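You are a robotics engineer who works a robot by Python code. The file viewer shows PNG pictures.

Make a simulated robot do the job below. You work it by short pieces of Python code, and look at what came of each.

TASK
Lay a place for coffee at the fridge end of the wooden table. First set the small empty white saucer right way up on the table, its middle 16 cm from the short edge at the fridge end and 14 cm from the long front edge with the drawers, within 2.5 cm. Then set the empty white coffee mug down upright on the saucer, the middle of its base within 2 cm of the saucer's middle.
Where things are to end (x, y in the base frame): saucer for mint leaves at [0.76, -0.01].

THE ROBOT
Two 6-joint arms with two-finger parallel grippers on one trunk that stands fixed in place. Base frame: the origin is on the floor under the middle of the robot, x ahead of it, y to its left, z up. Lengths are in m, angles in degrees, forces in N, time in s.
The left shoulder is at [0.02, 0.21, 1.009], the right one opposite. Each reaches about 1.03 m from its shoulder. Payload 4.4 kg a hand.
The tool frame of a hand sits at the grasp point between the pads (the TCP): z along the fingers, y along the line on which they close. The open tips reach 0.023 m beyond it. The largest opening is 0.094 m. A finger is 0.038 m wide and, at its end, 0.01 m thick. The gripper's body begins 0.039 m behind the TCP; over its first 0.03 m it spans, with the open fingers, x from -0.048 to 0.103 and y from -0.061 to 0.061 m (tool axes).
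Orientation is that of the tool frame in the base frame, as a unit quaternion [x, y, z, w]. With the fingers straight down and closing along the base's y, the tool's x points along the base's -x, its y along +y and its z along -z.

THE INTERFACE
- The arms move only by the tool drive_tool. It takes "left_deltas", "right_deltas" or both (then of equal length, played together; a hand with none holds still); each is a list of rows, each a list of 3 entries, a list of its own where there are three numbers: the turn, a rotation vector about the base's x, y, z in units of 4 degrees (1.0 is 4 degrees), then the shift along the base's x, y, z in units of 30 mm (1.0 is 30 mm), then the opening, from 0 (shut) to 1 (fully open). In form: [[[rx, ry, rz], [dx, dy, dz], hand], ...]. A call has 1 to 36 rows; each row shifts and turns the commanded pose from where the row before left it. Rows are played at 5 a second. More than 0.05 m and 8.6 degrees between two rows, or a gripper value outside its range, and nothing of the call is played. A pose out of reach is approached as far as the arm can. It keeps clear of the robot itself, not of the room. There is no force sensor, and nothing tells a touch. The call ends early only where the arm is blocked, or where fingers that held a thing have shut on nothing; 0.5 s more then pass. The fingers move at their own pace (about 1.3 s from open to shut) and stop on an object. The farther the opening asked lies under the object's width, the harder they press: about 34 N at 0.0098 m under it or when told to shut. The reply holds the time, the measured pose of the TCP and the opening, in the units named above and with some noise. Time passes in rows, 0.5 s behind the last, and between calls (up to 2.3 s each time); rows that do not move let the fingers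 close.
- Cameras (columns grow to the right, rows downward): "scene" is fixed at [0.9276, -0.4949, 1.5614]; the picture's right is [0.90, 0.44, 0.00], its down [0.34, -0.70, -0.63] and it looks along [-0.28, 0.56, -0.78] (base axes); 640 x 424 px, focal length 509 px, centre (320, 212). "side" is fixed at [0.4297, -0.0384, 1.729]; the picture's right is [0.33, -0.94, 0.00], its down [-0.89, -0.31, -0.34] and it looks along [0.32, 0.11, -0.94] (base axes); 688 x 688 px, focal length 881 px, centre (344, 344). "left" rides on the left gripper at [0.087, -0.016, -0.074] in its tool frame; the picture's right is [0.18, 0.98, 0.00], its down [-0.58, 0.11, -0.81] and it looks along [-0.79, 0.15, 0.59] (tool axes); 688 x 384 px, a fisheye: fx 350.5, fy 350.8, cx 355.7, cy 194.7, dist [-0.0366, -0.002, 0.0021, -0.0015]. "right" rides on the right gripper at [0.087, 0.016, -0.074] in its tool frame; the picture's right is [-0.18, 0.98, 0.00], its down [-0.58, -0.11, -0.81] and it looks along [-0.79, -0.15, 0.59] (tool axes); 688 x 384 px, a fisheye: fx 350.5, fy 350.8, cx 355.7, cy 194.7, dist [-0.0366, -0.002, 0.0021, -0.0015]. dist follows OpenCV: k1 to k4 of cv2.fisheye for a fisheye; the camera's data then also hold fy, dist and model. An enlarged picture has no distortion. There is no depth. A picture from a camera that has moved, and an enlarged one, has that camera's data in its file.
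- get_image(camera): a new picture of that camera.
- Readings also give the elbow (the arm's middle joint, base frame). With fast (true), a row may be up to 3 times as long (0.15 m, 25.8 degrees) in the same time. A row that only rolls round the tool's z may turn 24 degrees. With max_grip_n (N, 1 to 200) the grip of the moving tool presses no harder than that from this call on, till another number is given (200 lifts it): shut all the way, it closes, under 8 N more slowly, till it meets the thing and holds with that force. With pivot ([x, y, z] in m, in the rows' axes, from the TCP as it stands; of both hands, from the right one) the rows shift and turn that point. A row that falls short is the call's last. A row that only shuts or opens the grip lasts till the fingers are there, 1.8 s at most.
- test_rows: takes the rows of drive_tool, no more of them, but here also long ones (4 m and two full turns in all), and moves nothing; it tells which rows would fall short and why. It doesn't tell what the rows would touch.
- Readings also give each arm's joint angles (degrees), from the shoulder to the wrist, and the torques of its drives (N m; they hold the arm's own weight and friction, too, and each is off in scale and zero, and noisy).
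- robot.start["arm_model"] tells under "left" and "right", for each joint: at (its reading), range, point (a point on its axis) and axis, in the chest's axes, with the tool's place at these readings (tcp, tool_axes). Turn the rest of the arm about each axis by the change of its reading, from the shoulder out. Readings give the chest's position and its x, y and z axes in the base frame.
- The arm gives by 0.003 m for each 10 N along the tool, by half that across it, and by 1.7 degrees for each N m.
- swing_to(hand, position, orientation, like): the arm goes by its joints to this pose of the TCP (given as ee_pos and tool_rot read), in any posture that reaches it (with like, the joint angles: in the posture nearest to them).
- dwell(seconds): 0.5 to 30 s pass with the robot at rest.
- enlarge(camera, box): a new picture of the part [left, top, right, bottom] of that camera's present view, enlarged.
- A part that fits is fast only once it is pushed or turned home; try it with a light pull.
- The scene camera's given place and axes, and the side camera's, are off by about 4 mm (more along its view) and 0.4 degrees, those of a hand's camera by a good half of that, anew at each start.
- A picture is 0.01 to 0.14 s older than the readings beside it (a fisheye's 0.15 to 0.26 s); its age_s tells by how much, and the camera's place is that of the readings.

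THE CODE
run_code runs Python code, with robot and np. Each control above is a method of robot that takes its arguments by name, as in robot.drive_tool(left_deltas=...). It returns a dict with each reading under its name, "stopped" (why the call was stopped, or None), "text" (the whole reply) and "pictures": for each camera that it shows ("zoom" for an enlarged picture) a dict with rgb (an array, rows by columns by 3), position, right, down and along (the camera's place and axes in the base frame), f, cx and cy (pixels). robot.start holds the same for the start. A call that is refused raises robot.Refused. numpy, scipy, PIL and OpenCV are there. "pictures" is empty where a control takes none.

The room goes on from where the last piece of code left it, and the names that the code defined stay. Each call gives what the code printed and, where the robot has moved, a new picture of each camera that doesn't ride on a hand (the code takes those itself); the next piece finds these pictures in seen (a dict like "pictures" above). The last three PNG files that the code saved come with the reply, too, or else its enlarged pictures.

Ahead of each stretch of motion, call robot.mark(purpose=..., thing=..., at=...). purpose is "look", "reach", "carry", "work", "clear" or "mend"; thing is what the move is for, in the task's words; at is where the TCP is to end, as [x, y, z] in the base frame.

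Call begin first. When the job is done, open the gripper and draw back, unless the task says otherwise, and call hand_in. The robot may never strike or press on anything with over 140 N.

Request:
begin()

```text
The code runs in /workdir/runs/start0.
t: 0.0
left_ee_pos: [0.571, 0.188, 1.0431]
left_tool_rot: [0.0, 1.0, 0.0, -0.001]
left_grip_width: 0.0941
left_joint angles: [-16.1, 26.0, 0.0, 108.6, -24.1, 53.7, 32.0]
left_joint torques: [-6.47, -24.52, 1.84, -8.83, -0.75, 0.22, 0.01]
left_elbow: [0.2566, 0.282, 1.4107]
right_ee_pos: [0.5381, -0.1688, 1.1013]
right_tool_rot: [0.0, 1.0, 0.0, 0.001]
right_grip_width: 0.094
right_joint angles: [-21.3, 20.5, 0.0, 109.2, -21.7, 59.7, 33.9]
right_joint torques: [-4.89, -12.11, -0.34, -10.55, -0.6, 0.02, -0.03]
right_elbow: [0.2092, -0.2859, 1.4333]
chest position: [0.001, -0.0005, 1.0095]
chest axes: [[1.0, 0.0, 0.0], [0.0, 1.0, 0.0], [0.0, 0.0, 1.0]]
at 0 s; pictures: scene, side
```

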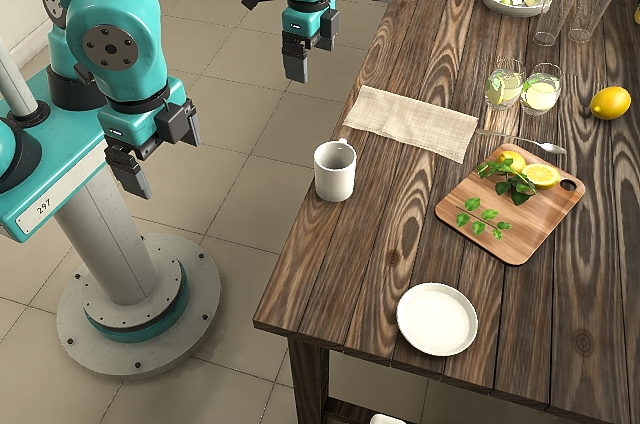

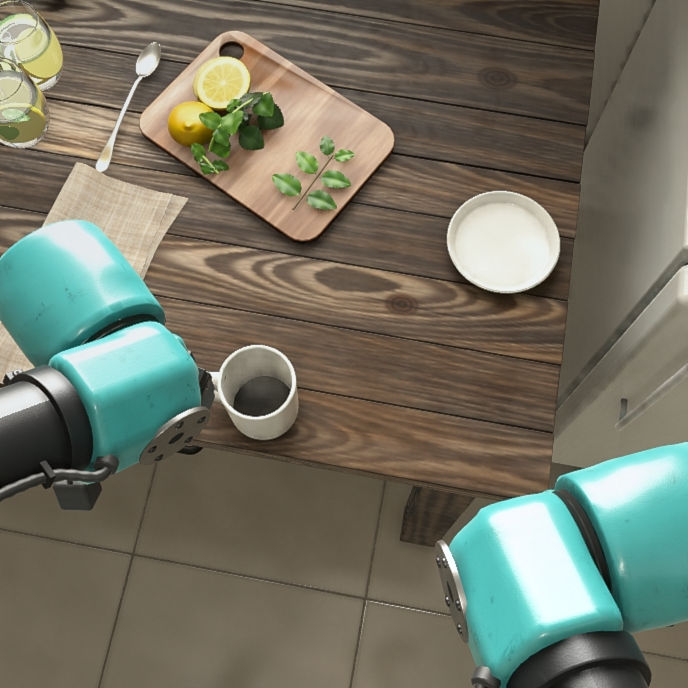

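```python
from PIL import Image
import json
print({k:(v if k not in('pictures',) else None) for k,v in robot.start.items()})
for k,p in robot.start['pictures'].items():
    print(k,{a:b for a,b in p.items() if a!='rgb'})
def save(p,n): Image.fromarray(np.asarray(p['rgb']).astype(np.uint8)).save(n)
z1=robot.enlarge(camera='scene',box=[380,265,500,375])['pictures']['zoom'];save(z1,'a.png')
z2=robot.enlarge(camera='scene',box=[290,125,380,215])['pictures']['zoom'];save(z2,'b.png')
z3=robot.enlarge(camera='side',box=[185,325,315,455])['pictures']['zoom'];save(z3,'c.png')
print({a:b for a,b in z1.items() if a!='rgb'},z1['rgb'].shape)
```

```text
{'stopped': None, 'text': 't: 0.0\nleft_ee_pos: [0.571, 0.188, 1.0431]\nleft_tool_rot: [0.0, 1.0, 0.0, -0.001]\nleft_grip_width: 0.0941\nleft_joint angles: [-16.1, 26.0, 0.0, 108.6, -24.1, 53.7, 32.0]\nleft_joint torques: [-6.47, -24.52, 1.84, -8.83, -0.75, 0.22, 0.01]\nleft_elbow: [0.2566, 0.282, 1.4107]\nright_ee_pos: [0.5381, -0.1688, 1.1013]\nright_tool_rot: [0.0, 1.0, 0.0, 0.001]\nright_grip_width: 0.094\nright_joint angles: [-21.3, 20.5, 0.0, 109.2, -21.7, 59.7, 33.9]\nright_joint torques: [-4.89, -12.11, -0.34, -10.55, -0.6, 0.02, -0.03]\nright_elbow: [0.2092, -0.2859, 1.4333]\nchest position: [0.001, -0.0005, 1.0095]\nchest axes: [[1.0, 0.0, 0.0], [0.0, 1.0, 0.0], [0.0, 0.0, 1.0]]', 't': 0.0, 'left_ee_pos': [0.571, 0.188, 1.0431], 'left_tool_rot': [0.0, 1.0, 0.0, -0.001], 'left_grip_width': 0.0941, 'left_joint angles': [-16.1, 26.0, 0.0, 108.6, -24.1, 53.7, 32.0], 'left_joint torques': [-6.47, -24.52, 1.84, -8.83, -0.75, 0.22, 0.01], 'left_elbow': [0.2566, 0.282, 1.4107], 'right_ee_pos': [0.5381, -0.1688, 1.1013], 'right_tool_rot': [0.0, 1.0, 0.0, 0.001], 'right_grip_width': 0.094, 'right_joint angles': [-21.3, 20.5, 0.0, 109.2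, -21.7, 59.7, 33.9], 'right_joint torques': [-4.89, -12.11, -0.34, -10.55, -0.6, 0.02, -0.03], 'right_elbow': [0.2092, -0.2859, 1.4333], 'chest position': [0.001, -0.0005, 1.0095], 'chest axes': [[1.0, 0.0, 0.0], [0.0, 1.0, 0.0], [0.0, 0.0, 1.0]], 'pictures': None, 'arm_model': {'left': {'at': [-16.13, 25.99, 0.0, 108.63, -24.12, 53.69, 31.95], 'range': [[-129.0, 129.0], [-84.0, 118.0], [0.0, 0.0], [2.0, 147.0], [-164.0, 164.0], [-115.0, 115.0], [-172.0, 172.0]], 'point': [[0.02, 0.1484, -0.1677], [0.02, 0.2096, 0.0], [0.0791, 0.2368, 0.1243], [0.2523, 0.2845, 0.401], [0.361, 0.2364, 0.361], [0.5706, 0.1889, 0.2119], [0.5706, 0.1889, 0.1419]], 'axis': [[0.0, 0.3429, 0.9394], [0.2778, 0.9024, -0.3294], [0.0, 0.0, 0.0], [0.2778, 0.9024, -0.3294], [-0.6838, 0.4266, 0.592], [0.5293, 0.8484, -0.0001], [0.0, 0.0001, 1.0]], 'slides': [False, False, False, False, False, False, False], 'tcp': [0.5706, 0.1888, 0.0349], 'tool_axes': [[-1.0, 0.0001, 0.0], [0.0001, 1.0, -0.0001], [0.0, -0.0001, -1.0]]}, 'right': {'at': [-21.27, 20.49, 0.0, 109.23, -21.73, 59.69, 33.87], 'range': [[-129.0, 129.0], [-84.0, 118.0], [0.0, 0.0], [2.0, 147.0], [-164.0, 164.0], [-115.0, 115.0], [-172.0, 172.0]], 'point': [[0.02, -0.1484, -0.1677], [0.02, -0.2096, 0.0], [0.0658, -0.2379, 0.1295], [0.2084, -0.286, 0.4231], [0.3177, -0.2309, 0.3962], [0.5376, -0.1683, 0.2691], [0.5376, -0.1683, 0.199]], 'axis': [[0.0, 0.3429, -0.9394], [-0.3627, 0.8754, 0.3196], [0.0, 0.0, 0.0], [-0.3627, 0.8754, 0.3196], [0.7168, 0.4812, -0.5047], [-0.5574, 0.8302, 0.0], [0.0, 0.0, -1.0]], 'slides': [False, False, False, False, False, False, False], 'tcp': [0.5376, -0.1683, 0.092], 'tool_axes': [[-1.0, 0.0, 0.0], [0.0, 1.0, 0.0], [0.0, 0.0, -1.0]]}}}
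scene {'position': array([ 0.9276, -0.4949,  1.5614]), 'right': array([0.8989, 0.4382, 0.    ]), 'down': array([ 0.3408, -0.6991, -0.6286]), 'along': array([-0.2755,  0.565 , -0.7777]), 'f': 508.6, 'cx': 320.0, 'cy': 212.0, 'age_s': 0.098}
right {'position': array([ 0.4512, -0.1521,  1.1746]), 'right': array([0.184 , 0.9829, 0.0016]), 'down': array([ 0.5817, -0.1102,  0.8059]), 'along': array([ 0.7923, -0.1473, -0.592 ]), 'f': 350.5, 'cx': 355.7, 'cy': 194.7, 'fy': 350.8, 'dist': array([-0.0366, -0.002 ,  0.0021, -0.0015]), 'model': 'fisheye', 'age_s': 0.178}
left {'position': array([0.4833, 0.1736, 1.1176]), 'right': array([-1.846e-01,  9.828e-01,  1.000e-04]), 'down': array([0.5818, 0.1092, 0.806 ]), 'along': array([ 0.7922,  0.1489, -0.5919]), 'f': 350.5, 'cx': 355.7, 'cy': 194.7, 'fy': 350.8, 'dist': array([-0.0366, -0.002 ,  0.0021, -0.0015]), 'model': 'fisheye', 'age_s': 0.226}
side {'position': array([ 0.4297, -0.0384,  1.729 ]), 'right': array([ 0.3305, -0.9438,  0.    ]), 'down': array([-0.8889, -0.3113, -0.3361]), 'along': array([ 0.3172,  0.1111, -0.9418]), 'f': 880.6, 'cx': 344.0, 'cy': 344.0, 'age_s': 0.114}
{'position': array([ 0.9276, -0.4949,  1.5614]), 'right': array([0.8989, 0.4382, 0.    ]), 'down': array([ 0.3408, -0.6991, -0.6286]), 'along': array([-0.2755,  0.565 , -0.7777]), 'f': 1960.3, 'cx': -142.5, 'cy': -204.3, 'age_s': 0.098} (424, 640, 3)
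at 0 s; pictures: a.png, b.png, c.png
```

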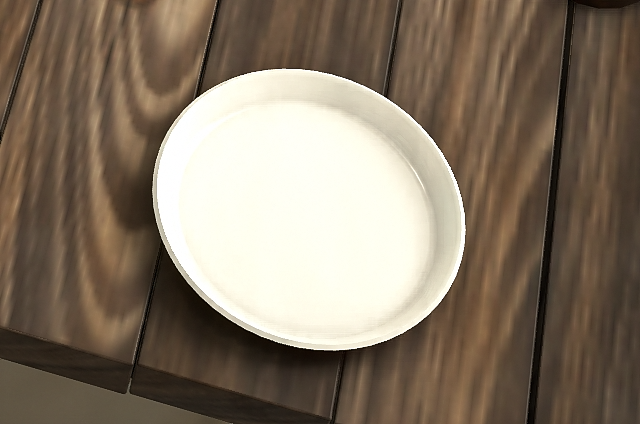

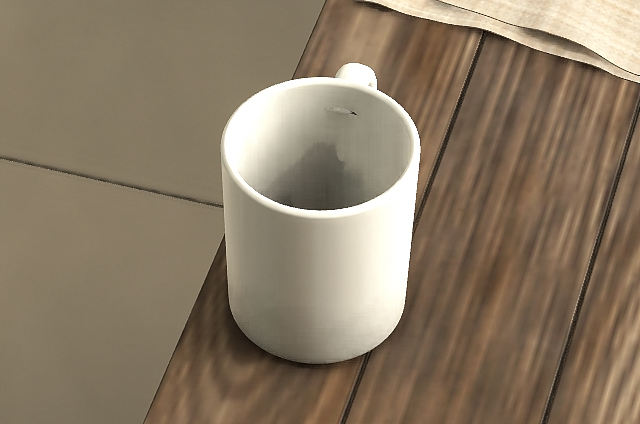

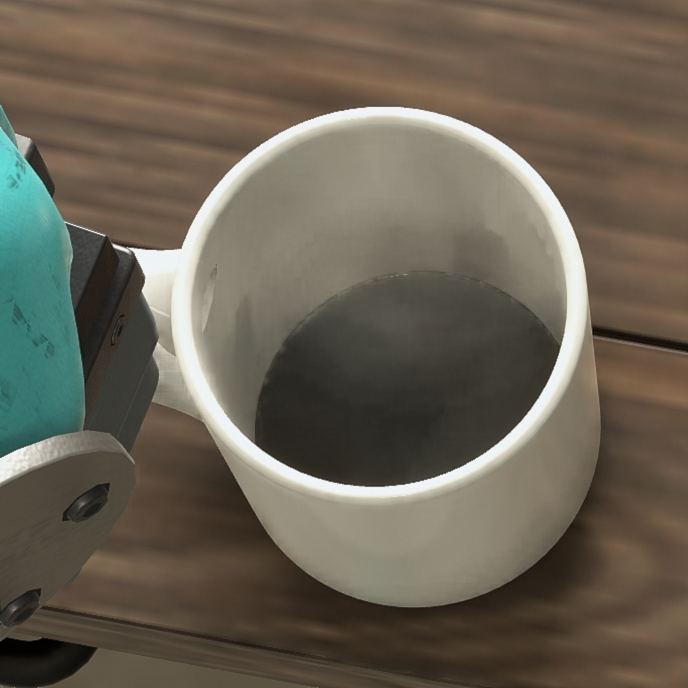

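```python
P0=robot.start['pictures']
save(P0['left'],'a.png');save(P0['right'],'b.png')
z4=robot.enlarge(camera='side',box=[433,172,573,312])['pictures']['zoom'];save(z4,'c.png')
```

```text
at 0 s; pictures: a.png, b.png, c.png
```

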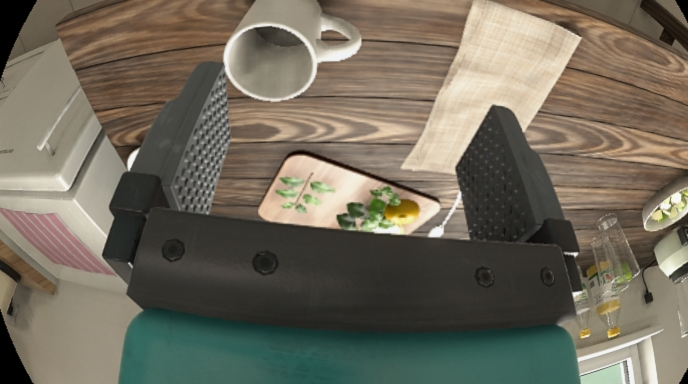

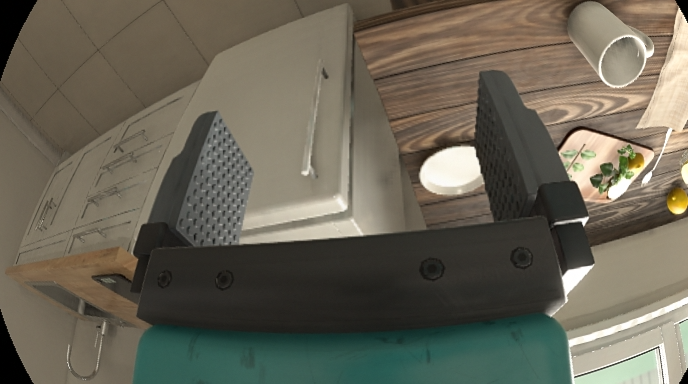

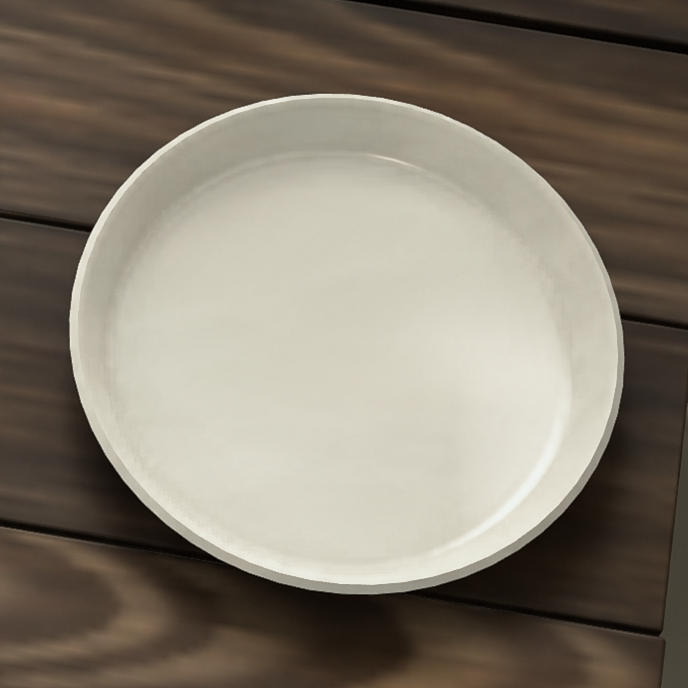

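```python
import cv2
from scipy.optimize import least_squares
from scipy.spatial.transform import Rotation as Rot
def ray(p,u,v):
    if p.get('model')=='fisheye':
        K=np.array([[p['f'],0,p['cx']],[0,p['fy'],p['cy']],[0,0,1.]])
        xy=cv2.fisheye.undistortPoints(np.array([[[u,v]]],float),K,np.array(p['dist'],float))[0,0]
    else: xy=[(u-p['cx'])/p['f'],(v-p['cy'])/p['f']]
    d=p['right']*xy[0]+p['down']*xy[1]+p['along'];return d/np.linalg.norm(d)
def proj(p,X):
    X=np.atleast_2d(X)-p['position'];c=np.c_[X@p['right'],X@p['down'],X@p['along']]
    if p.get('model')=='fisheye':
        r=np.hypot(c[:,0],c[:,1]);th=np.arctan2(r,c[:,2]);k=p['dist'];td=th*(1+k[0]*th**2+k[1]*th**4+k[2]*th**6+k[3]*th**8)
        return np.c_[p['cx']+p['f']*td*c[:,0]/r,p['cy']+p['fy']*td*c[:,1]/r]
    return np.c_[p['cx']+p['f']*c[:,0]/c[:,2],p['cy']+p['f']*c[:,1]/c[:,2]]
def atz(p,u,v,z):
    d=ray(p,u,v);return p['position']+d*(z-p['position'][2])/d[2]
def tri(*obs):
    A=np.zeros((3,3));b=np.zeros(3)
    for p,u,v in obs:
        d=ray(p,u,v);M=np.eye(3)-np.outer(d,d);A+=M;b+=M@p['position']
    X=np.linalg.solve(A,b)
    return X.round(4),[round(float(np.linalg.norm(np.cross(X-p['position'],ray(p,u,v)))),4) for p,u,v in obs]
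def contour(p,seed,thr):
    g=np.asarray(p['rgb']).astype(np.uint8)[:,:,2]
    m=(cv2.GaussianBlur(g,(3,3),0)>thr).astype(np.uint8)
    m=cv2.morphologyEx(m,cv2.MORPH_OPEN,np.ones((7,7),np.uint8))
    n,l=cv2.connectedComponents(m);m=(l==l[seed[1],seed[0]]).astype(np.uint8)
    c=max(cv2.findContours(m,cv2.RETR_EXTERNAL,cv2.CHAIN_APPROX_NONE)[0],key=len)[:,0,:]
    return c.astype(float)
def fitc(obs,x0):
    def res(x):
        r=[]
        for p,pts in obs:
            for u,v in pts:
                r.append(np.linalg.norm(atz(p,u,v,x[2])[:2]-x[:2])-x[3])
        return np.array(r)
    s=least_squares(res,x0,loss='soft_l1',f_scale=0.0005);return s.x.round(4),np.std(s.fun)
c1=contour(z1,(310,210),140)[::8];c4=contour(z4,(350,340),105)[::12]
sau=fitc([(z1,c1),(z4,c4)],[.85,-.13,.8,.06]);print(sau)
m2=[(221,148),(240,105),(280,83),(320,77),(370,86),(405,111),(420,148),(405,185),(370,208),(320,218),(270,208),(235,183)]
m3=[(172,305),(200,209),(270,138),(380,106),(480,131),(555,200),(587,300),(560,402),(480,478),(380,501),(280,478),(200,406)]
mug=fitc([(z2,m2),(z3,m3)],[.6,.08,.85,.04]);print(mug)
S=P0['scene'];D=P0['side']
print('knot1',tri((S,583,343),(D,497,77)))
print('knot2',tri((S,394,258),(D,402,304)))
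print('napkin',tri((S,462,163),(D,188,198)),tri((S,479,118),(D,78,163)))
zs=robot.enlarge(camera='scene',box=[230,230,440,370])['pictures']['zoom'];save(zs,'a.png')
zd=robot.enlarge(camera='side',box=[350,250,630,530])['pictures']['zoom'];save(zd,'b.png')
```

```text
(array([ 0.9253, -0.0616,  0.801 ,  0.0658]), np.float64(0.002181289880177555))
(array([0.6498, 0.1328, 0.8804, 0.0395]), np.float64(0.0020152469345225497))
knot1 (array([1.1553, 0.0091, 0.785 ]), [0.0015, 0.0015])
knot2 (array([0.8193, 0.0282, 0.7849]), [0.0036, 0.0036])
napkin (array([0.8636, 0.3141, 0.7891]), [0.0035, 0.0035]) (array([0.8589, 0.454 , 0.8019]), [0.0045, 0.0045])
at 0 s; pictures: a.png, b.png
```

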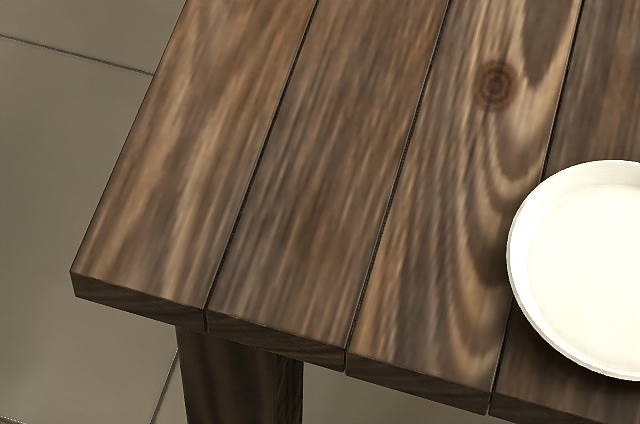

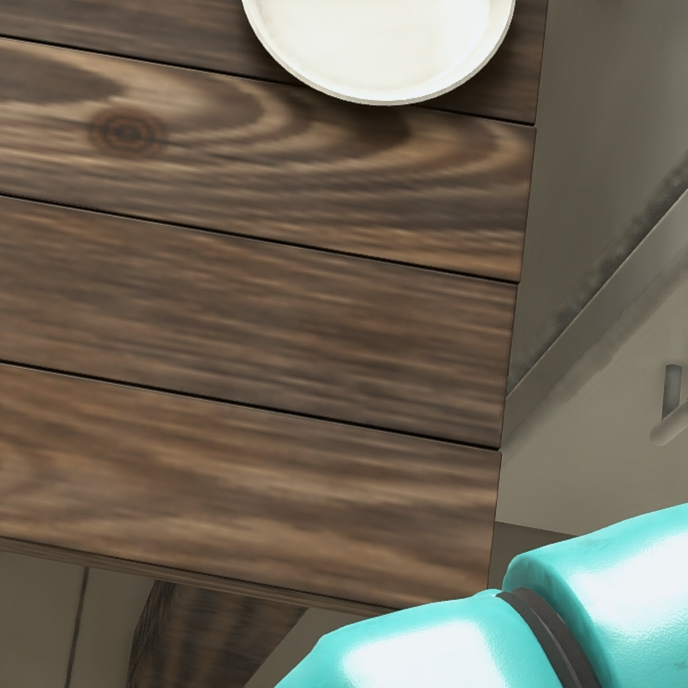

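```python
pairs=[((205,308),(500,449)),((345,351),(518,283)),((492,392),(535,125)),((495,84),(128,133))]
for a,b in pairs: print(tri((zs,*a),(zd,*b)))
for zt in (0.78,0.785):
    print('z',zt)
    print('scene',[atz(zs,*q,zt).round(4) for q in [(70,271),(186,0),(492,392)]],atz(S,388,0,zt))
    print('side',[atz(zd,*q,zt).round(4) for q in [(0,537),(390,606),(487,587),(547,0)]])
    C=atz(zs,70,271,zt);e1=atz(zs,492,392,zt)-C;e1/=np.linalg.norm(e1);e2=atz(S,388,0,zt)-C;e2/=np.linalg.norm(e2)
    print(e1,e2,C+.14*e1+.16*e2)
Lc=P0['left'];Rc=P0['right']
print('corner',tri((zs,70,271),(Lc,58,38)))
print('mug rim ctr',tri((Lc,270,62),(Rc,623,61),(z2,320,147),(z3,380,303)))
zr=robot.enlarge(camera='right',box=[180,0,480,250])['pictures']['zoom'];save(zr,'a.png')
zl=robot.enlarge(camera='left',box=[0,20,160,280])['pictures']['zoom'];save(zl,'b.png')
zf=robot.enlarge(camera='side',box=[400,200,688,488])['pictures']['zoom'];save(zf,'c.png')
```

```text
(array([ 0.728 , -0.177 ,  0.7842]), [0.0023, 0.0023])
(array([ 0.8069, -0.1654,  0.7829]), [0.0019, 0.0019])
(array([ 0.8858, -0.1529,  0.7837]), [0.0021, 0.0021])
(array([0.8178, 0.0275, 0.7864]), [0.0028, 0.0028])
z 0.78
scene [array([ 0.6505, -0.1868,  0.78  ]), array([0.6198, 0.0082, 0.78  ]), array([ 0.887 , -0.1496,  0.78  ])] [0.47699732 0.89157148 0.78      ]
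side [array([0.6155, 0.0198, 0.78  ]), array([ 0.6432, -0.1517,  0.78  ]), array([ 0.6653, -0.1897,  0.78  ]), array([ 0.9513, -0.1439,  0.78  ])]
[ 9.87874122e-01  1.55256944e-01 -4.63680580e-16] [-1.58861847e-01  9.87300822e-01 -1.01648119e-16] [ 0.76339419 -0.007076    0.78      ]
z 0.785
scene [array([ 0.6523, -0.1888,  0.785 ]), array([0.6217, 0.005 , 0.785 ]), array([ 0.8873, -0.1518,  0.785 ])] [0.47988062 0.88269977 0.785     ]
side [array([0.6146, 0.0195, 0.785 ]), array([ 0.642 , -0.1511,  0.785 ]), array([ 0.6641, -0.1889,  0.785 ]), array([ 0.9485, -0.1433,  0.785 ])]
[0.98787412 0.15525694 0.        ] [-0.15886185  0.98730082  0.        ] [ 0.76516723 -0.00904759  0.785     ]
corner (array([ 0.6565, -0.188 ,  0.7875]), [0.0037, 0.0037])
mug rim ctr (array([0.6486, 0.1337, 0.8741]), [0.0054, 0.0015, 0.0052, 0.0016])
at 0 s; pictures: a.png, b.png, c.png
```

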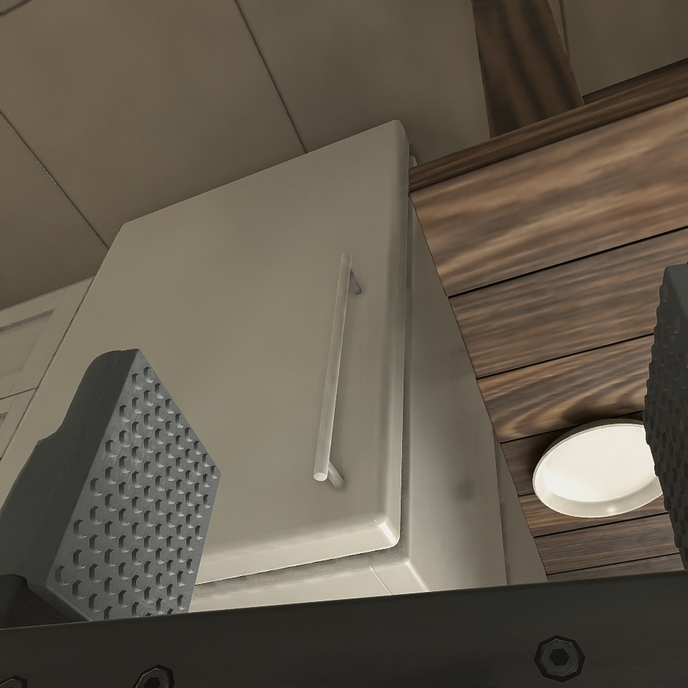

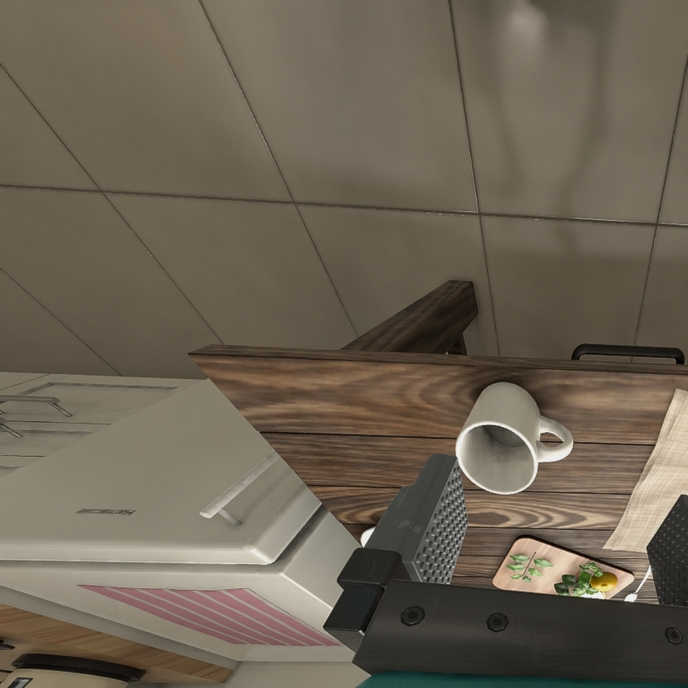

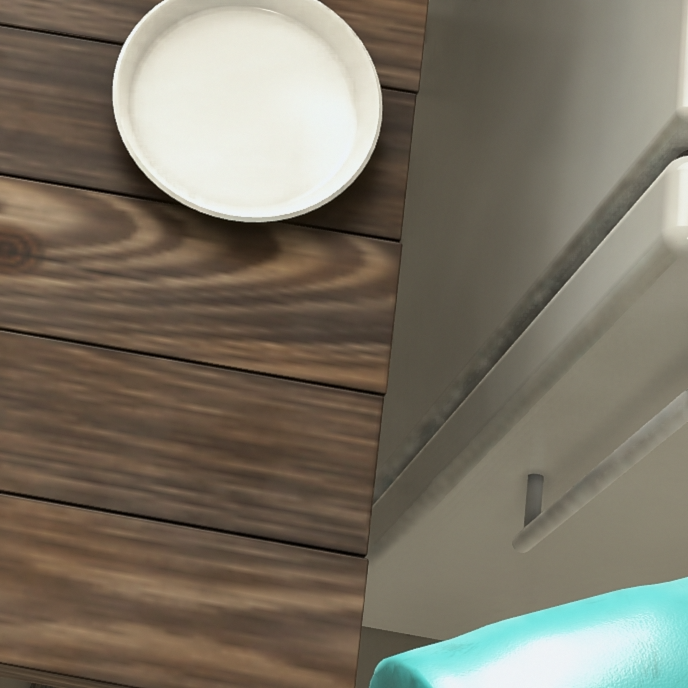

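```python
print('fridge corner',tri((zr,388,535),(zl,262,555),(zf,678,200)))
print('handle top',tri((zr,321,476),(zl,205,514)))
zr1=robot.enlarge(camera='right',box=[405,125,495,215])['pictures']['zoom'];save(zr1,'a.png')
zr2=robot.enlarge(camera='right',box=[560,0,665,95])['pictures']['zoom'];save(zr2,'b.png')
zl1=robot.enlarge(camera='left',box=[210,0,370,115])['pictures']['zoom'];save(zl1,'c.png')
```

```text
fridge corner (array([ 0.9167, -0.2629,  0.8414]), [0.0027, 0.0039, 0.0014])
handle top (array([ 0.8491, -0.3065,  0.8213]), [0.0021, 0.0021])
at 0 s; pictures: a.png, b.png, c.png
```

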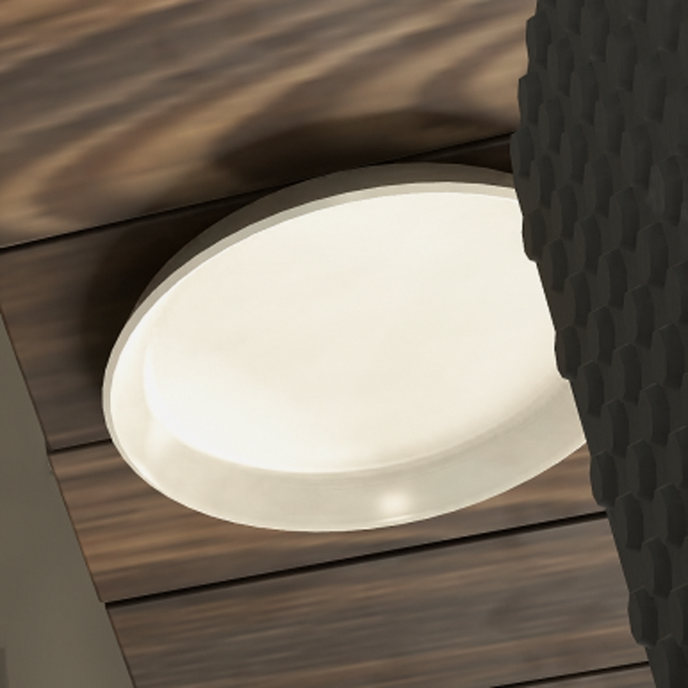

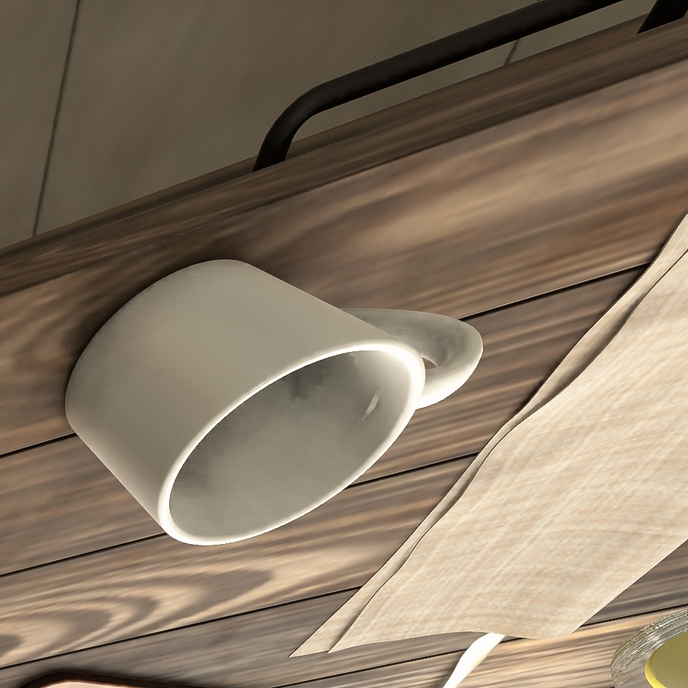

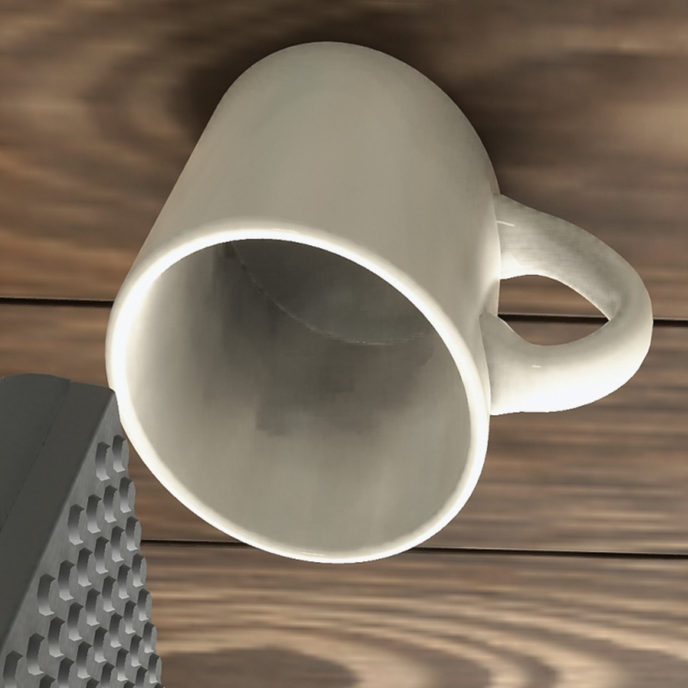

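```python
def adj(p,e):
    q=dict(p);R=Rot.from_rotvec(e[3:]).as_matrix()
    q['position']=p['position']+e[:3]
    for k in('right','down','along'):q[k]=R@p[k]
    return q
def atzs(p,pts,z):
    pts=np.array(pts,float);d=p['along']+np.outer((pts[:,0]-p['cx'])/p['f'],p['right'])+np.outer((pts[:,1]-p['cy'])/p['f'],p['down'])
    return p['position']+d*((z-p['position'][2])/d[:,2])[:,None]
sr=[(103,397),(112,445),(160,493),(230,521),(320,531),(420,518),(510,487),(583,442),(500,191),(430,186),(340,198),(260,226),(180,277),(125,338)]
mr=[(159,510),(172,537),(210,545),(270,530),(330,498),(385,452),(415,410),(425,372),(408,347),(375,339),(320,352),(260,386),(205,428),(172,470)]
ml=[(107,352),(125,285),(180,240),(255,222),(330,236),(400,272),(455,328),(484,385),(489,440),(465,505),(410,549),(340,563),(270,552),(200,517),(145,462)]
camobs={'S':0,'D':1,'L':2,'R':3}
pts=[[('S',zs,205,308),('D',zd,500,449),('R',zr,447,297),('L',zl,260,432)],
     [('S',zs,345,351),('D',zd,518,283),('R',zr,476,378),('L',zl,283,459)],
     [('S',zs,492,392),('D',zd,535,125),('R',zr1,51,453),('L',zl,305,485)],
     [('S',zs,495,84),('D',zd,128,133),('R',zr2,135,626)],
     [('S',zs,70,271),('R',zr,410,193),('L',zl,189,353)]]
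def res(x):
    E=x[:24].reshape(4,6);s=x[24:28];m=x[28:32];zt=x[32];P=x[33:].reshape(-1,2);r=[]
    for i in range(4):
        k=1 if i<2 else .55
        r+=list(E[i,:3]/(.003*k))+list(E[i,3:]/(np.radians(.3)*k))
    for c,p,q in[('S',z1,c1),('D',z4,c4),('R',zr1,sr)]:
        X=atzs(adj(p,E[camobs[c]]),q,s[2]);r+=list((np.linalg.norm(X[:,:2]-s[:2],axis=1)-s[3])/.0006*np.sqrt(12/len(q)))
    for c,p,q in[('S',z2,m2),('D',z3,m3),('R',zr2,mr),('L',zl1,ml)]:
        X=atzs(adj(p,E[camobs[c]]),q,m[2]);r+=list((np.linalg.norm(X[:,:2]-m[:2],axis=1)-m[3])/.0007)
    for j,o in enumerate(pts):
        for c,p,u,v in o:
            r+=list((atzs(adj(p,E[camobs[c]]),[(u,v)],zt)[0,:2]-P[j])/(.003 if c=='L' else .0012))
    return np.array(r)
x0=np.r_[np.zeros(24),sau[0],mug[0],.784,.728,-.177,.807,-.165,.886,-.153,.818,.027,.652,-.188]
so=least_squares(res,x0,loss='soft_l1',x_scale=.001);x=so.x
sd=np.sqrt(np.diag(np.linalg.inv(so.jac.T@so.jac)))
np.set_printoptions(suppress=True,precision=4)
E=x[:24].reshape(4,6);print(E,'\nsaucer',x[24:28],sd[24:28],'\nmug',x[28:32],sd[28:32],'\ntable',x[32],sd[32],x[33:],np.std(so.fun))
SA=x[24:28].copy();MU=x[28:32].copy();ZT=x[32]
# saucer floor circle
fl=[('D',z4,[(340,153),(420,170),(550,280),(572,380),(535,480),(450,545),(115,330),(160,215),(240,165)]),('R',zr1,[(145,385),(180,437),(240,463),(320,472),(400,463),(480,432)]),('S',z1,[(290,100),(360,119),(415,170),(433,235),(410,295)])]
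f=least_squares(lambda y:np.concatenate([np.linalg.norm(atzs(adj(p,E[camobs[c]]),q,y[0])[:,:2]-SA[:2],axis=1)-y[1] for c,p,q in fl]),[.79,.055]);print('floor',f.x,np.std(f.fun))
print('outer base r at table', np.linalg.norm(atzs(adj(zr1,E[3]),[(400,163),(300,176),(220,212),(160,266)],ZT)[:,:2]-SA[:2],axis=1))
print('mug base r', np.linalg.norm(atzs(adj(zl1,E[2]),[(330,41),(260,62),(400,62),(460,115)],ZT+.003)[:,:2]-MU[:2],axis=1))
print('handle',tri((adj(zl1,E[2]),652,325),(adj(zr2,E[3]),482,345)))
print('board corner',[atz(adj(D,E[1]),*q,ZT+.01) for q in[(305,241),(395,145),(141,125)]])
```

```text
[[-0.0024  0.0019 -0.0022 -0.0062  0.0034 -0.0015]
 [ 0.0009  0.0005 -0.0004  0.0004  0.0019 -0.0028]
 [ 0.0033 -0.0004  0.0006 -0.0007 -0.0035  0.0034]
 [-0.0017 -0.0003  0.0001 -0.0017 -0.001   0.0006]] 
saucer [ 0.9245 -0.0629  0.7982  0.0656] [0.0028 0.0017 0.0025 0.0003] 
mug [0.6487 0.1322 0.8761 0.0397] [0.0023 0.0015 0.0022 0.0002] 
table 0.7826793160683196 0.002569257596286729 [ 0.7248 -0.1788  0.803  -0.1676  0.8831 -0.1546  0.8162  0.0266  0.6471
 -0.1913] 8.59057859527075
floor [0.7865 0.0554] 0.0009885125062491296
outer base r at table [0.057  0.0592 0.0595 0.0586]
mug base r [0.0384 0.0381 0.0377 0.0368]
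handle (array([0.6316, 0.2052, 0.8492]), [0.0016, 0.0016])
board corner [array([0.8506, 0.1574, 0.7927]), array([1.0092, 0.0977, 0.7927]), array([0.9336, 0.4035, 0.7927])]
at 0 s; pictures: none, as the robot has not moved
```

```python
print(so.fun[-36:].round(1))
pts[3]=pts[3][:2]
so=least_squares(res,x,loss='soft_l1',x_scale=.001);x=so.x
sd=np.sqrt(np.diag(np.linalg.inv(so.jac.T@so.jac)))
E=x[:24].reshape(4,6);print(E,'\nsaucer',x[24:28],sd[24:28],'\nmug',x[28:32],sd[28:32],'\ntable',x[32],sd[32],x[33:],np.std(so.fun))
SA=x[24:28].copy();MU=x[28:32].copy();ZT=x[32]
# concentric profile, per camera
top_in={'D':(z4,[(340,98),(78,330),(618,360),(360,584),(200,522),(520,536),(150,172)]),'R':(zr1,[(110,397),(440,193),(300,218),(180,287),(320,529),(510,485)])}
f=least_squares(lambda y:np.concatenate([np.linalg.norm(atzs(adj(p,E[camobs[c]]),q,y[0])[:,:2]-SA[:2],axis=1)-y[1] for c,(p,q) in top_in.items()]),[.8,.064]);print('top',f.x,np.std(f.fun))
f=least_squares(lambda y:np.concatenate([np.linalg.norm(atzs(adj(p,E[camobs[c]]),q,y[0])[:,:2]-SA[:2],axis=1)-y[1] for c,p,q in fl]),[.79,.055]);print('floor',f.x,np.std(f.fun))
print('outer base r at table', np.linalg.norm(atzs(adj(zr1,E[3]),[(400,163),(300,176),(220,212),(160,266)],ZT)[:,:2]-SA[:2],axis=1))
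g1=robot.enlarge(camera='scene',box=[80,80,220,210])['pictures']['zoom'];save(g1,'a.png')
g2=robot.enlarge(camera='scene',box=[255,0,365,90])['pictures']['zoom'];save(g2,'b.png')
```

```text
[  0.5   0.2   0.2   0.2  -1.3  -0.5   0.3   0.4   0.9  -0.5   0.6   0.7
  -1.3   0.2 -13.5  -2.   -0.2  -0.7  -0.4  -0.   65.6  10.5 -26.   -4.9
  -0.5  -0.4  -0.2  -0.9   1.  145.2   0.7  -0.2  -0.6   0.   -0.2   0.5]
[[-0.0014  0.0011 -0.0015 -0.006   0.0038 -0.0015]
 [ 0.0006  0.0006  0.0001  0.0007  0.0016 -0.0033]
 [ 0.0034 -0.      0.0006  0.0002 -0.0034  0.0033]
 [-0.002  -0.0005 -0.0002 -0.0001 -0.0014 -0.0001]] 
saucer [ 0.9252 -0.0627  0.7975  0.0657] [0.0028 0.0016 0.0024 0.0003] 
mug [0.649  0.1327 0.8759 0.0397] [0.0024 0.0015 0.0021 0.0002] 
table 0.7812356959486808 0.002454827908902337 [ 0.7252 -0.1787  0.8037 -0.1674  0.8839 -0.1545  0.8163  0.0266  0.6473
 -0.1911] 3.907545311691711
top [0.7984 0.0635] 0.0008912111366826512
floor [0.7859 0.0555] 0.0009653283590549713
outer base r at table [0.0563 0.0585 0.0589 0.0583]
at 0 s; pictures: a.png, b.png
```

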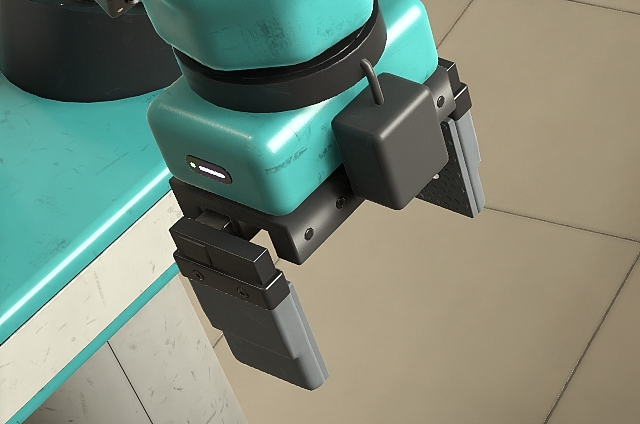

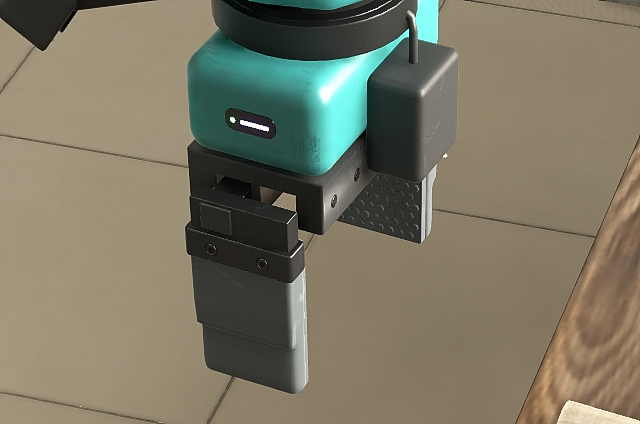

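```python
pts[1]=pts[1][:3];pts[2]=pts[2][:2]
so=least_squares(res,x,loss='soft_l1',x_scale=.001);x=so.x
E=x[:24].reshape(4,6);print(E,'\nsaucer',x[24:28],'\nmug',x[28:32],'\ntable',x[32],x[33:],np.std(so.fun),so.fun[-28:].round(1))
SA=x[24:28].copy();MU=x[28:32].copy();ZT=x[32]
from math import comb
cmd={h:dict(p=np.array(robot.start[h+'_ee_pos']),R=Rot.from_quat(robot.start[h+'_tool_rot']),g=1.0) for h in('left','right')}
def ease(t): return .5-.5*np.cos(np.pi*np.clip(t,0,1))
def plan(st,p,R=None,g=None,n=10,via=(),rspan=(0,1),gspan=(0,1)):
    R=st['R'] if R is None else R;g=st['g'] if g is None else g
    C=np.array([st['p'],*via,p],float);m=len(C)-1
    ts=np.linspace(0,1,400);B=sum(comb(m,i)*((1-ts)**(m-i)*ts**i)[:,None]*C[i] for i in range(m+1))
    L=np.r_[0,np.cumsum(np.linalg.norm(np.diff(B,axis=0),axis=1))]+ts*1e-9
    rv=(R*st['R'].inv()).as_rotvec();rows=[];pp=st['p'];sp=0
    for k in range(1,n+1):
        t=k/n;q=np.array([np.interp(ease(t)*L[-1],L,B[:,j]) for j in range(3)])
        s=ease((t-rspan[0])/(rspan[1]-rspan[0]));gg=st['g']+(g-st['g'])*np.clip((t-gspan[0])/(gspan[1]-gspan[0]),0,1)
        rows.append([(np.degrees(rv*(s-sp))/4).tolist(),((q-pp)/.03).tolist(),float(gg)]);pp=q;sp=s
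    return rows,dict(p=np.array(p,float),R=R,g=g)
def go(h,rows,st,**k):
    r=robot.drive_tool(**{h+'_deltas':rows},**k);cmd[h]=st
    print('stopped',r['stopped'],'t',r['t'],'pos',r[h+'_ee_pos'],'cmd',st['p'],'roterr',np.degrees((Rot.from_quat(r[h+'_tool_rot'])*st['R'].inv()).as_rotvec()).round(2),'w',r[h+'_grip_width'],'tq',r[h+'_joint torques'])
    return r
az=np.radians(213);U=np.array([np.cos(az),np.sin(az),0]);Z=np.array([0,0,1.]);tl=np.radians(28)
tz=-U*np.sin(tl)-Z*np.cos(tl);ty=-U*np.cos(tl)+Z*np.sin(tl);tx=np.cross(ty,tz)
RS=Rot.from_matrix(np.c_[tx,ty,tz])
tip=np.r_[SA[:2],ZT]+U*.0585+Z*.0085;G=tip-tz*.023
H=G-tz*.04
rows,st=plan(cmd['right'],H,RS,.3,n=18,via=[H-tz*.12],rspan=(0,.9),gspan=(.1,.8))
print(G,H,tx)
r2,s2=plan(st,G,n=4);r3,s3=plan(s2,G+np.r_[.761-SA[0],-.01-SA[1],0],n=8)
print(robot.test_rows(right_deltas=rows+r2+r3)['text'])
print(max(np.linalg.norm(r[1])*.03 for r in rows),max(np.linalg.norm(r[0])*4 for r in rows))
```

```text
[[-0.0008  0.0004 -0.001  -0.0053  0.0024  0.0003]
 [ 0.      0.0003  0.0004  0.0005  0.0007 -0.0014]
 [ 0.0035  0.0004  0.0008  0.0003 -0.0027  0.0007]
 [-0.002  -0.0006 -0.0006 -0.0008 -0.0026  0.0012]] 
saucer [ 0.9261 -0.0623  0.7973  0.0658] 
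mug [0.649  0.1327 0.8755 0.0398] 
table 0.7799678234548305 [ 0.7261 -0.1789  0.8051 -0.1672  0.8847 -0.1546  0.817   0.0271  0.648
 -0.1914] 0.3334701861073272 [ 0.   0.5  0.5  0.  -0.7 -0.4  0.1 -0.2  0.2 -0.3  0.5  0.3 -0.8  0.
 -0.3  0.   0.3 -0.  -0.5  0.7  0.5 -0.7  0.3 -0.  -0.1  0.1 -0.5 -0.1]
[ 0.8679 -0.1001  0.8088] [ 0.8522 -0.1103  0.8441] [-0.5446  0.8387  0.    ]
right hand would fall short: row 30 (row 30: joint 6 at its end (1 is at the shoulder); short by 0.008 m and 1.0 degrees; another posture of the arm reaches the last pose)
0.0360844919352785 6.07677788632902
at 0 s; pictures: scene, side
```

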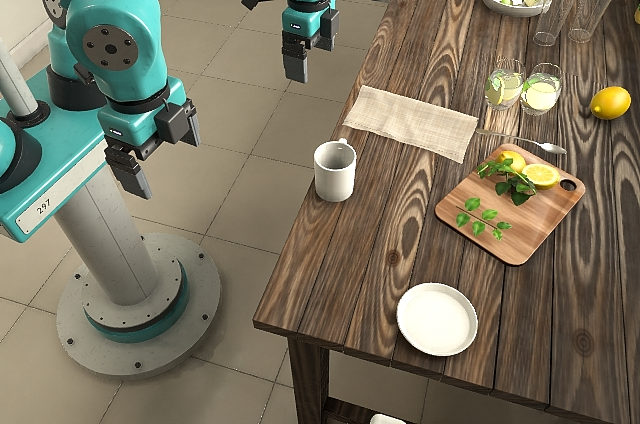

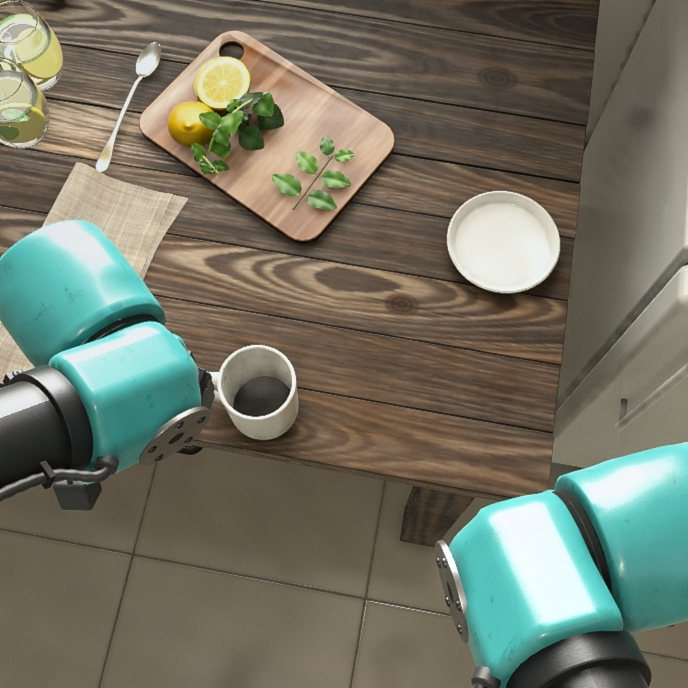

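```python
AM=robot.start['arm_model'];CH=np.array(robot.start['chest position'])
def fk(h,q,full=False):
    m=AM[h];R=np.eye(3);t=np.zeros(3);J=[]
    for i in range(7):
        a=np.array(m['axis'][i]);p=np.array(m['point'][i]);J.append(R@p+t+CH)
        if np.linalg.norm(a)<.5: continue
        Ri=Rot.from_rotvec(a/np.linalg.norm(a)*np.radians(q[i]-m['at'][i])).as_matrix()
        t=t+R@(p-Ri@p);R=R@Ri
    out=(R@np.array(m['tcp'])+t+CH,Rot.from_matrix(R@np.array(m['tool_axes']).T))
    return (out,np.array(J)) if full else out
idx=[0,1,3,4,5,6]
def ik(h,p,R,q0):
    def f(v):
        q=np.zeros(7);q[idx]=v;a,b=fk(h,q);return np.r_[a-p,.2*(b*R.inv()).as_rotvec()]
    s=least_squares(f,np.array(q0)[idx],method='lm');q=np.zeros(7);q[idx]=s.x;return q,np.linalg.norm(s.fun)
def jpath(h,st,rows,q):
    p=st['p'].copy();R=st['R'];Q=[]
    for r in rows:
        p=p+np.array(r[1])*.03;R=Rot.from_rotvec(np.radians(np.array(r[0])*4))*R;q,e=ik(h,p,R,q);Q.append(np.r_[q,e*1000])
    return np.array(Q)
def sgrasp(c,azd,tld=28,flip=False,h=.0085):
    az=np.radians(azd);U=np.array([np.cos(az),np.sin(az),0]);tl=np.radians(tld)
    tz=-U*np.sin(tl)-Z*np.cos(tl);ty=(-U*np.cos(tl)+Z*np.sin(tl))*(-1 if flip else 1)
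    return np.r_[c[:2],ZT]+U*.0585+Z*h-tz*.023,Rot.from_matrix(np.c_[np.cross(ty,tz),ty,tz]),tz
GOAL=np.array([.761,-.011])
q0=robot.start['right_joint angles']
for a1,a2 in[(213,213),(225,225),(235,235),(225,250),(235,260),(240,270),(200,200),(190,190),(180,180)]:
    g,R1,t1=sgrasp(SA,a1);g2,R2,t2=sgrasp(GOAL,a2)
    ra,sa=plan(cmd['right'],g,R1,.3,n=14,via=[g-t1*.16]);rb,sb=plan(sa,g2,R2,n=10,via=[g+Z*.05,g2+Z*.05])
    Q=jpath('right',cmd['right'],ra+rb,q0)
    print(a1,a2,Q[13].round(0),Q[-1].round(0),'min|q6|',np.abs(Q[:,5]).min().round(0),'minq4',Q[:,3].min().round(0))
```

```text
213 213 [ -8.  69.   0.  60. -14.  29.  73.   0.] [  -5.   55.    0.  106. -126.    7.  183.    0.] min|q6| 7.0 minq4 60.0
225 225 [-7. 72.  0. 50. -3. 38. 50.  0.] [-12.  55.   0. 100. -32.   6.  85.   0.] min|q6| 6.0 minq4 50.0
235 235 [-5. 76.  0. 39.  3. 49. 36.  0.] [-11.  57.   0.  90.   1.  17.  42.   0.] min|q6| 17.0 minq4 39.0
225 250 [-7. 72.  0. 50. -3. 38. 50.  0.] [-9. 59.  0. 80. 10. 31. 19.  0.] min|q6| 30.0 minq4 50.0
235 260 [-5. 76.  0. 39.  3. 49. 36.  0.] [-8. 62.  0. 74. 11. 39.  9.  0.] min|q6| 39.0 minq4 39.0
240 270 [-5. 79.  0. 32.  4. 55. 30.  0.] [-8. 64.  0. 67. 11. 48.  1.  0.] min|q6| 48.0 minq4 32.0
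200 200 [-10.  68.   0.  69. -36.  23. 106.   0.] [  -8.   55.    0.  108. -125.   15.  196.    0.] min|q6| 13.0 minq4 69.0
190 190 [-11.  68.   0.  72. -53.  23. 132.   0.] [ -11.   56.    0.  109. -119.   21.  202.    0.] min|q6| 19.0 minq4 72.0
180 180 [-12.  69.   0.  73. -62.  26. 151.   0.] [ -14.   57.    0.  108. -111.   26.  207.    0.] min|q6| 24.0 minq4 73.0
at 0 s; pictures: none, as the robot has not moved
```

```python
G,RS,tz=sgrasp(SA,223)
H=G-tz*.035
rows,st=plan(cmd['right'],H,RS,.30,n=16,via=[H-tz*.12],rspan=(0,.9),gspan=(.1,.8))
print(jpath('right',cmd['right'],rows,q0).round(0))
robot.mark(purpose='reach',thing='small empty white saucer',at=G.tolist())
r=go('right',rows,st)
ph=robot.get_image(camera='right')['pictures']['right'];save(ph,'a.png')
zh=robot.enlarge(camera='right',box=[270,0,620,260])['pictures']['zoom'];save(zh,'b.png')
zsc=robot.enlarge(camera='scene',box=[350,260,500,380])['pictures']['zoom'];save(zsc,'c.png')
```

```text
[[-21.  21.   0. 109. -22.  59.  34.   0.]
 [-20.  22.   0. 108. -21.  58.  35.   0.]
 [-19.  24.   0. 106. -20.  56.  36.   0.]
 [-18.  26.   0. 103. -19.  54.  37.   0.]
 [-16.  30.   0. 100. -18.  52.  39.   0.]
 [-14.  33.   0.  96. -16.  49.  41.   0.]
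 [-13.  37.   0.  92. -14.  46.  43.   0.]
 [-11.  42.   0.  87. -12.  44.  45.   0.]
 [-10.  46.   0.  81. -10.  41.  47.   0.]
 [ -9.  51.   0.  76.  -8.  40.  49.   0.]
 [ -8.  55.   0.  71.  -7.  38.  51.   0.]
 [ -8.  59.   0.  66.  -6.  37.  52.   0.]
 [ -7.  62.   0.  62.  -5.  36.  53.   0.]
 [ -7.  65.   0.  60.  -4.  36.  54.   0.]
 [ -7.  66.   0.  58.  -4.  36.  54.   0.]
 [ -7.  67.   0.  57.  -4.  36.  54.   0.]]
stopped None t 3.6 pos [0.8645, -0.1207, 0.8393] cmd [ 0.8634 -0.1208  0.8397] roterr [-0.08  0.06  0.1 ] w 0.0286 tq [-10.49, -26.25, 0.13, -10.05, -0.4, -0.71, 0.0]
at 4 s; pictures: scene, side, a.png, b.png, c.png
```

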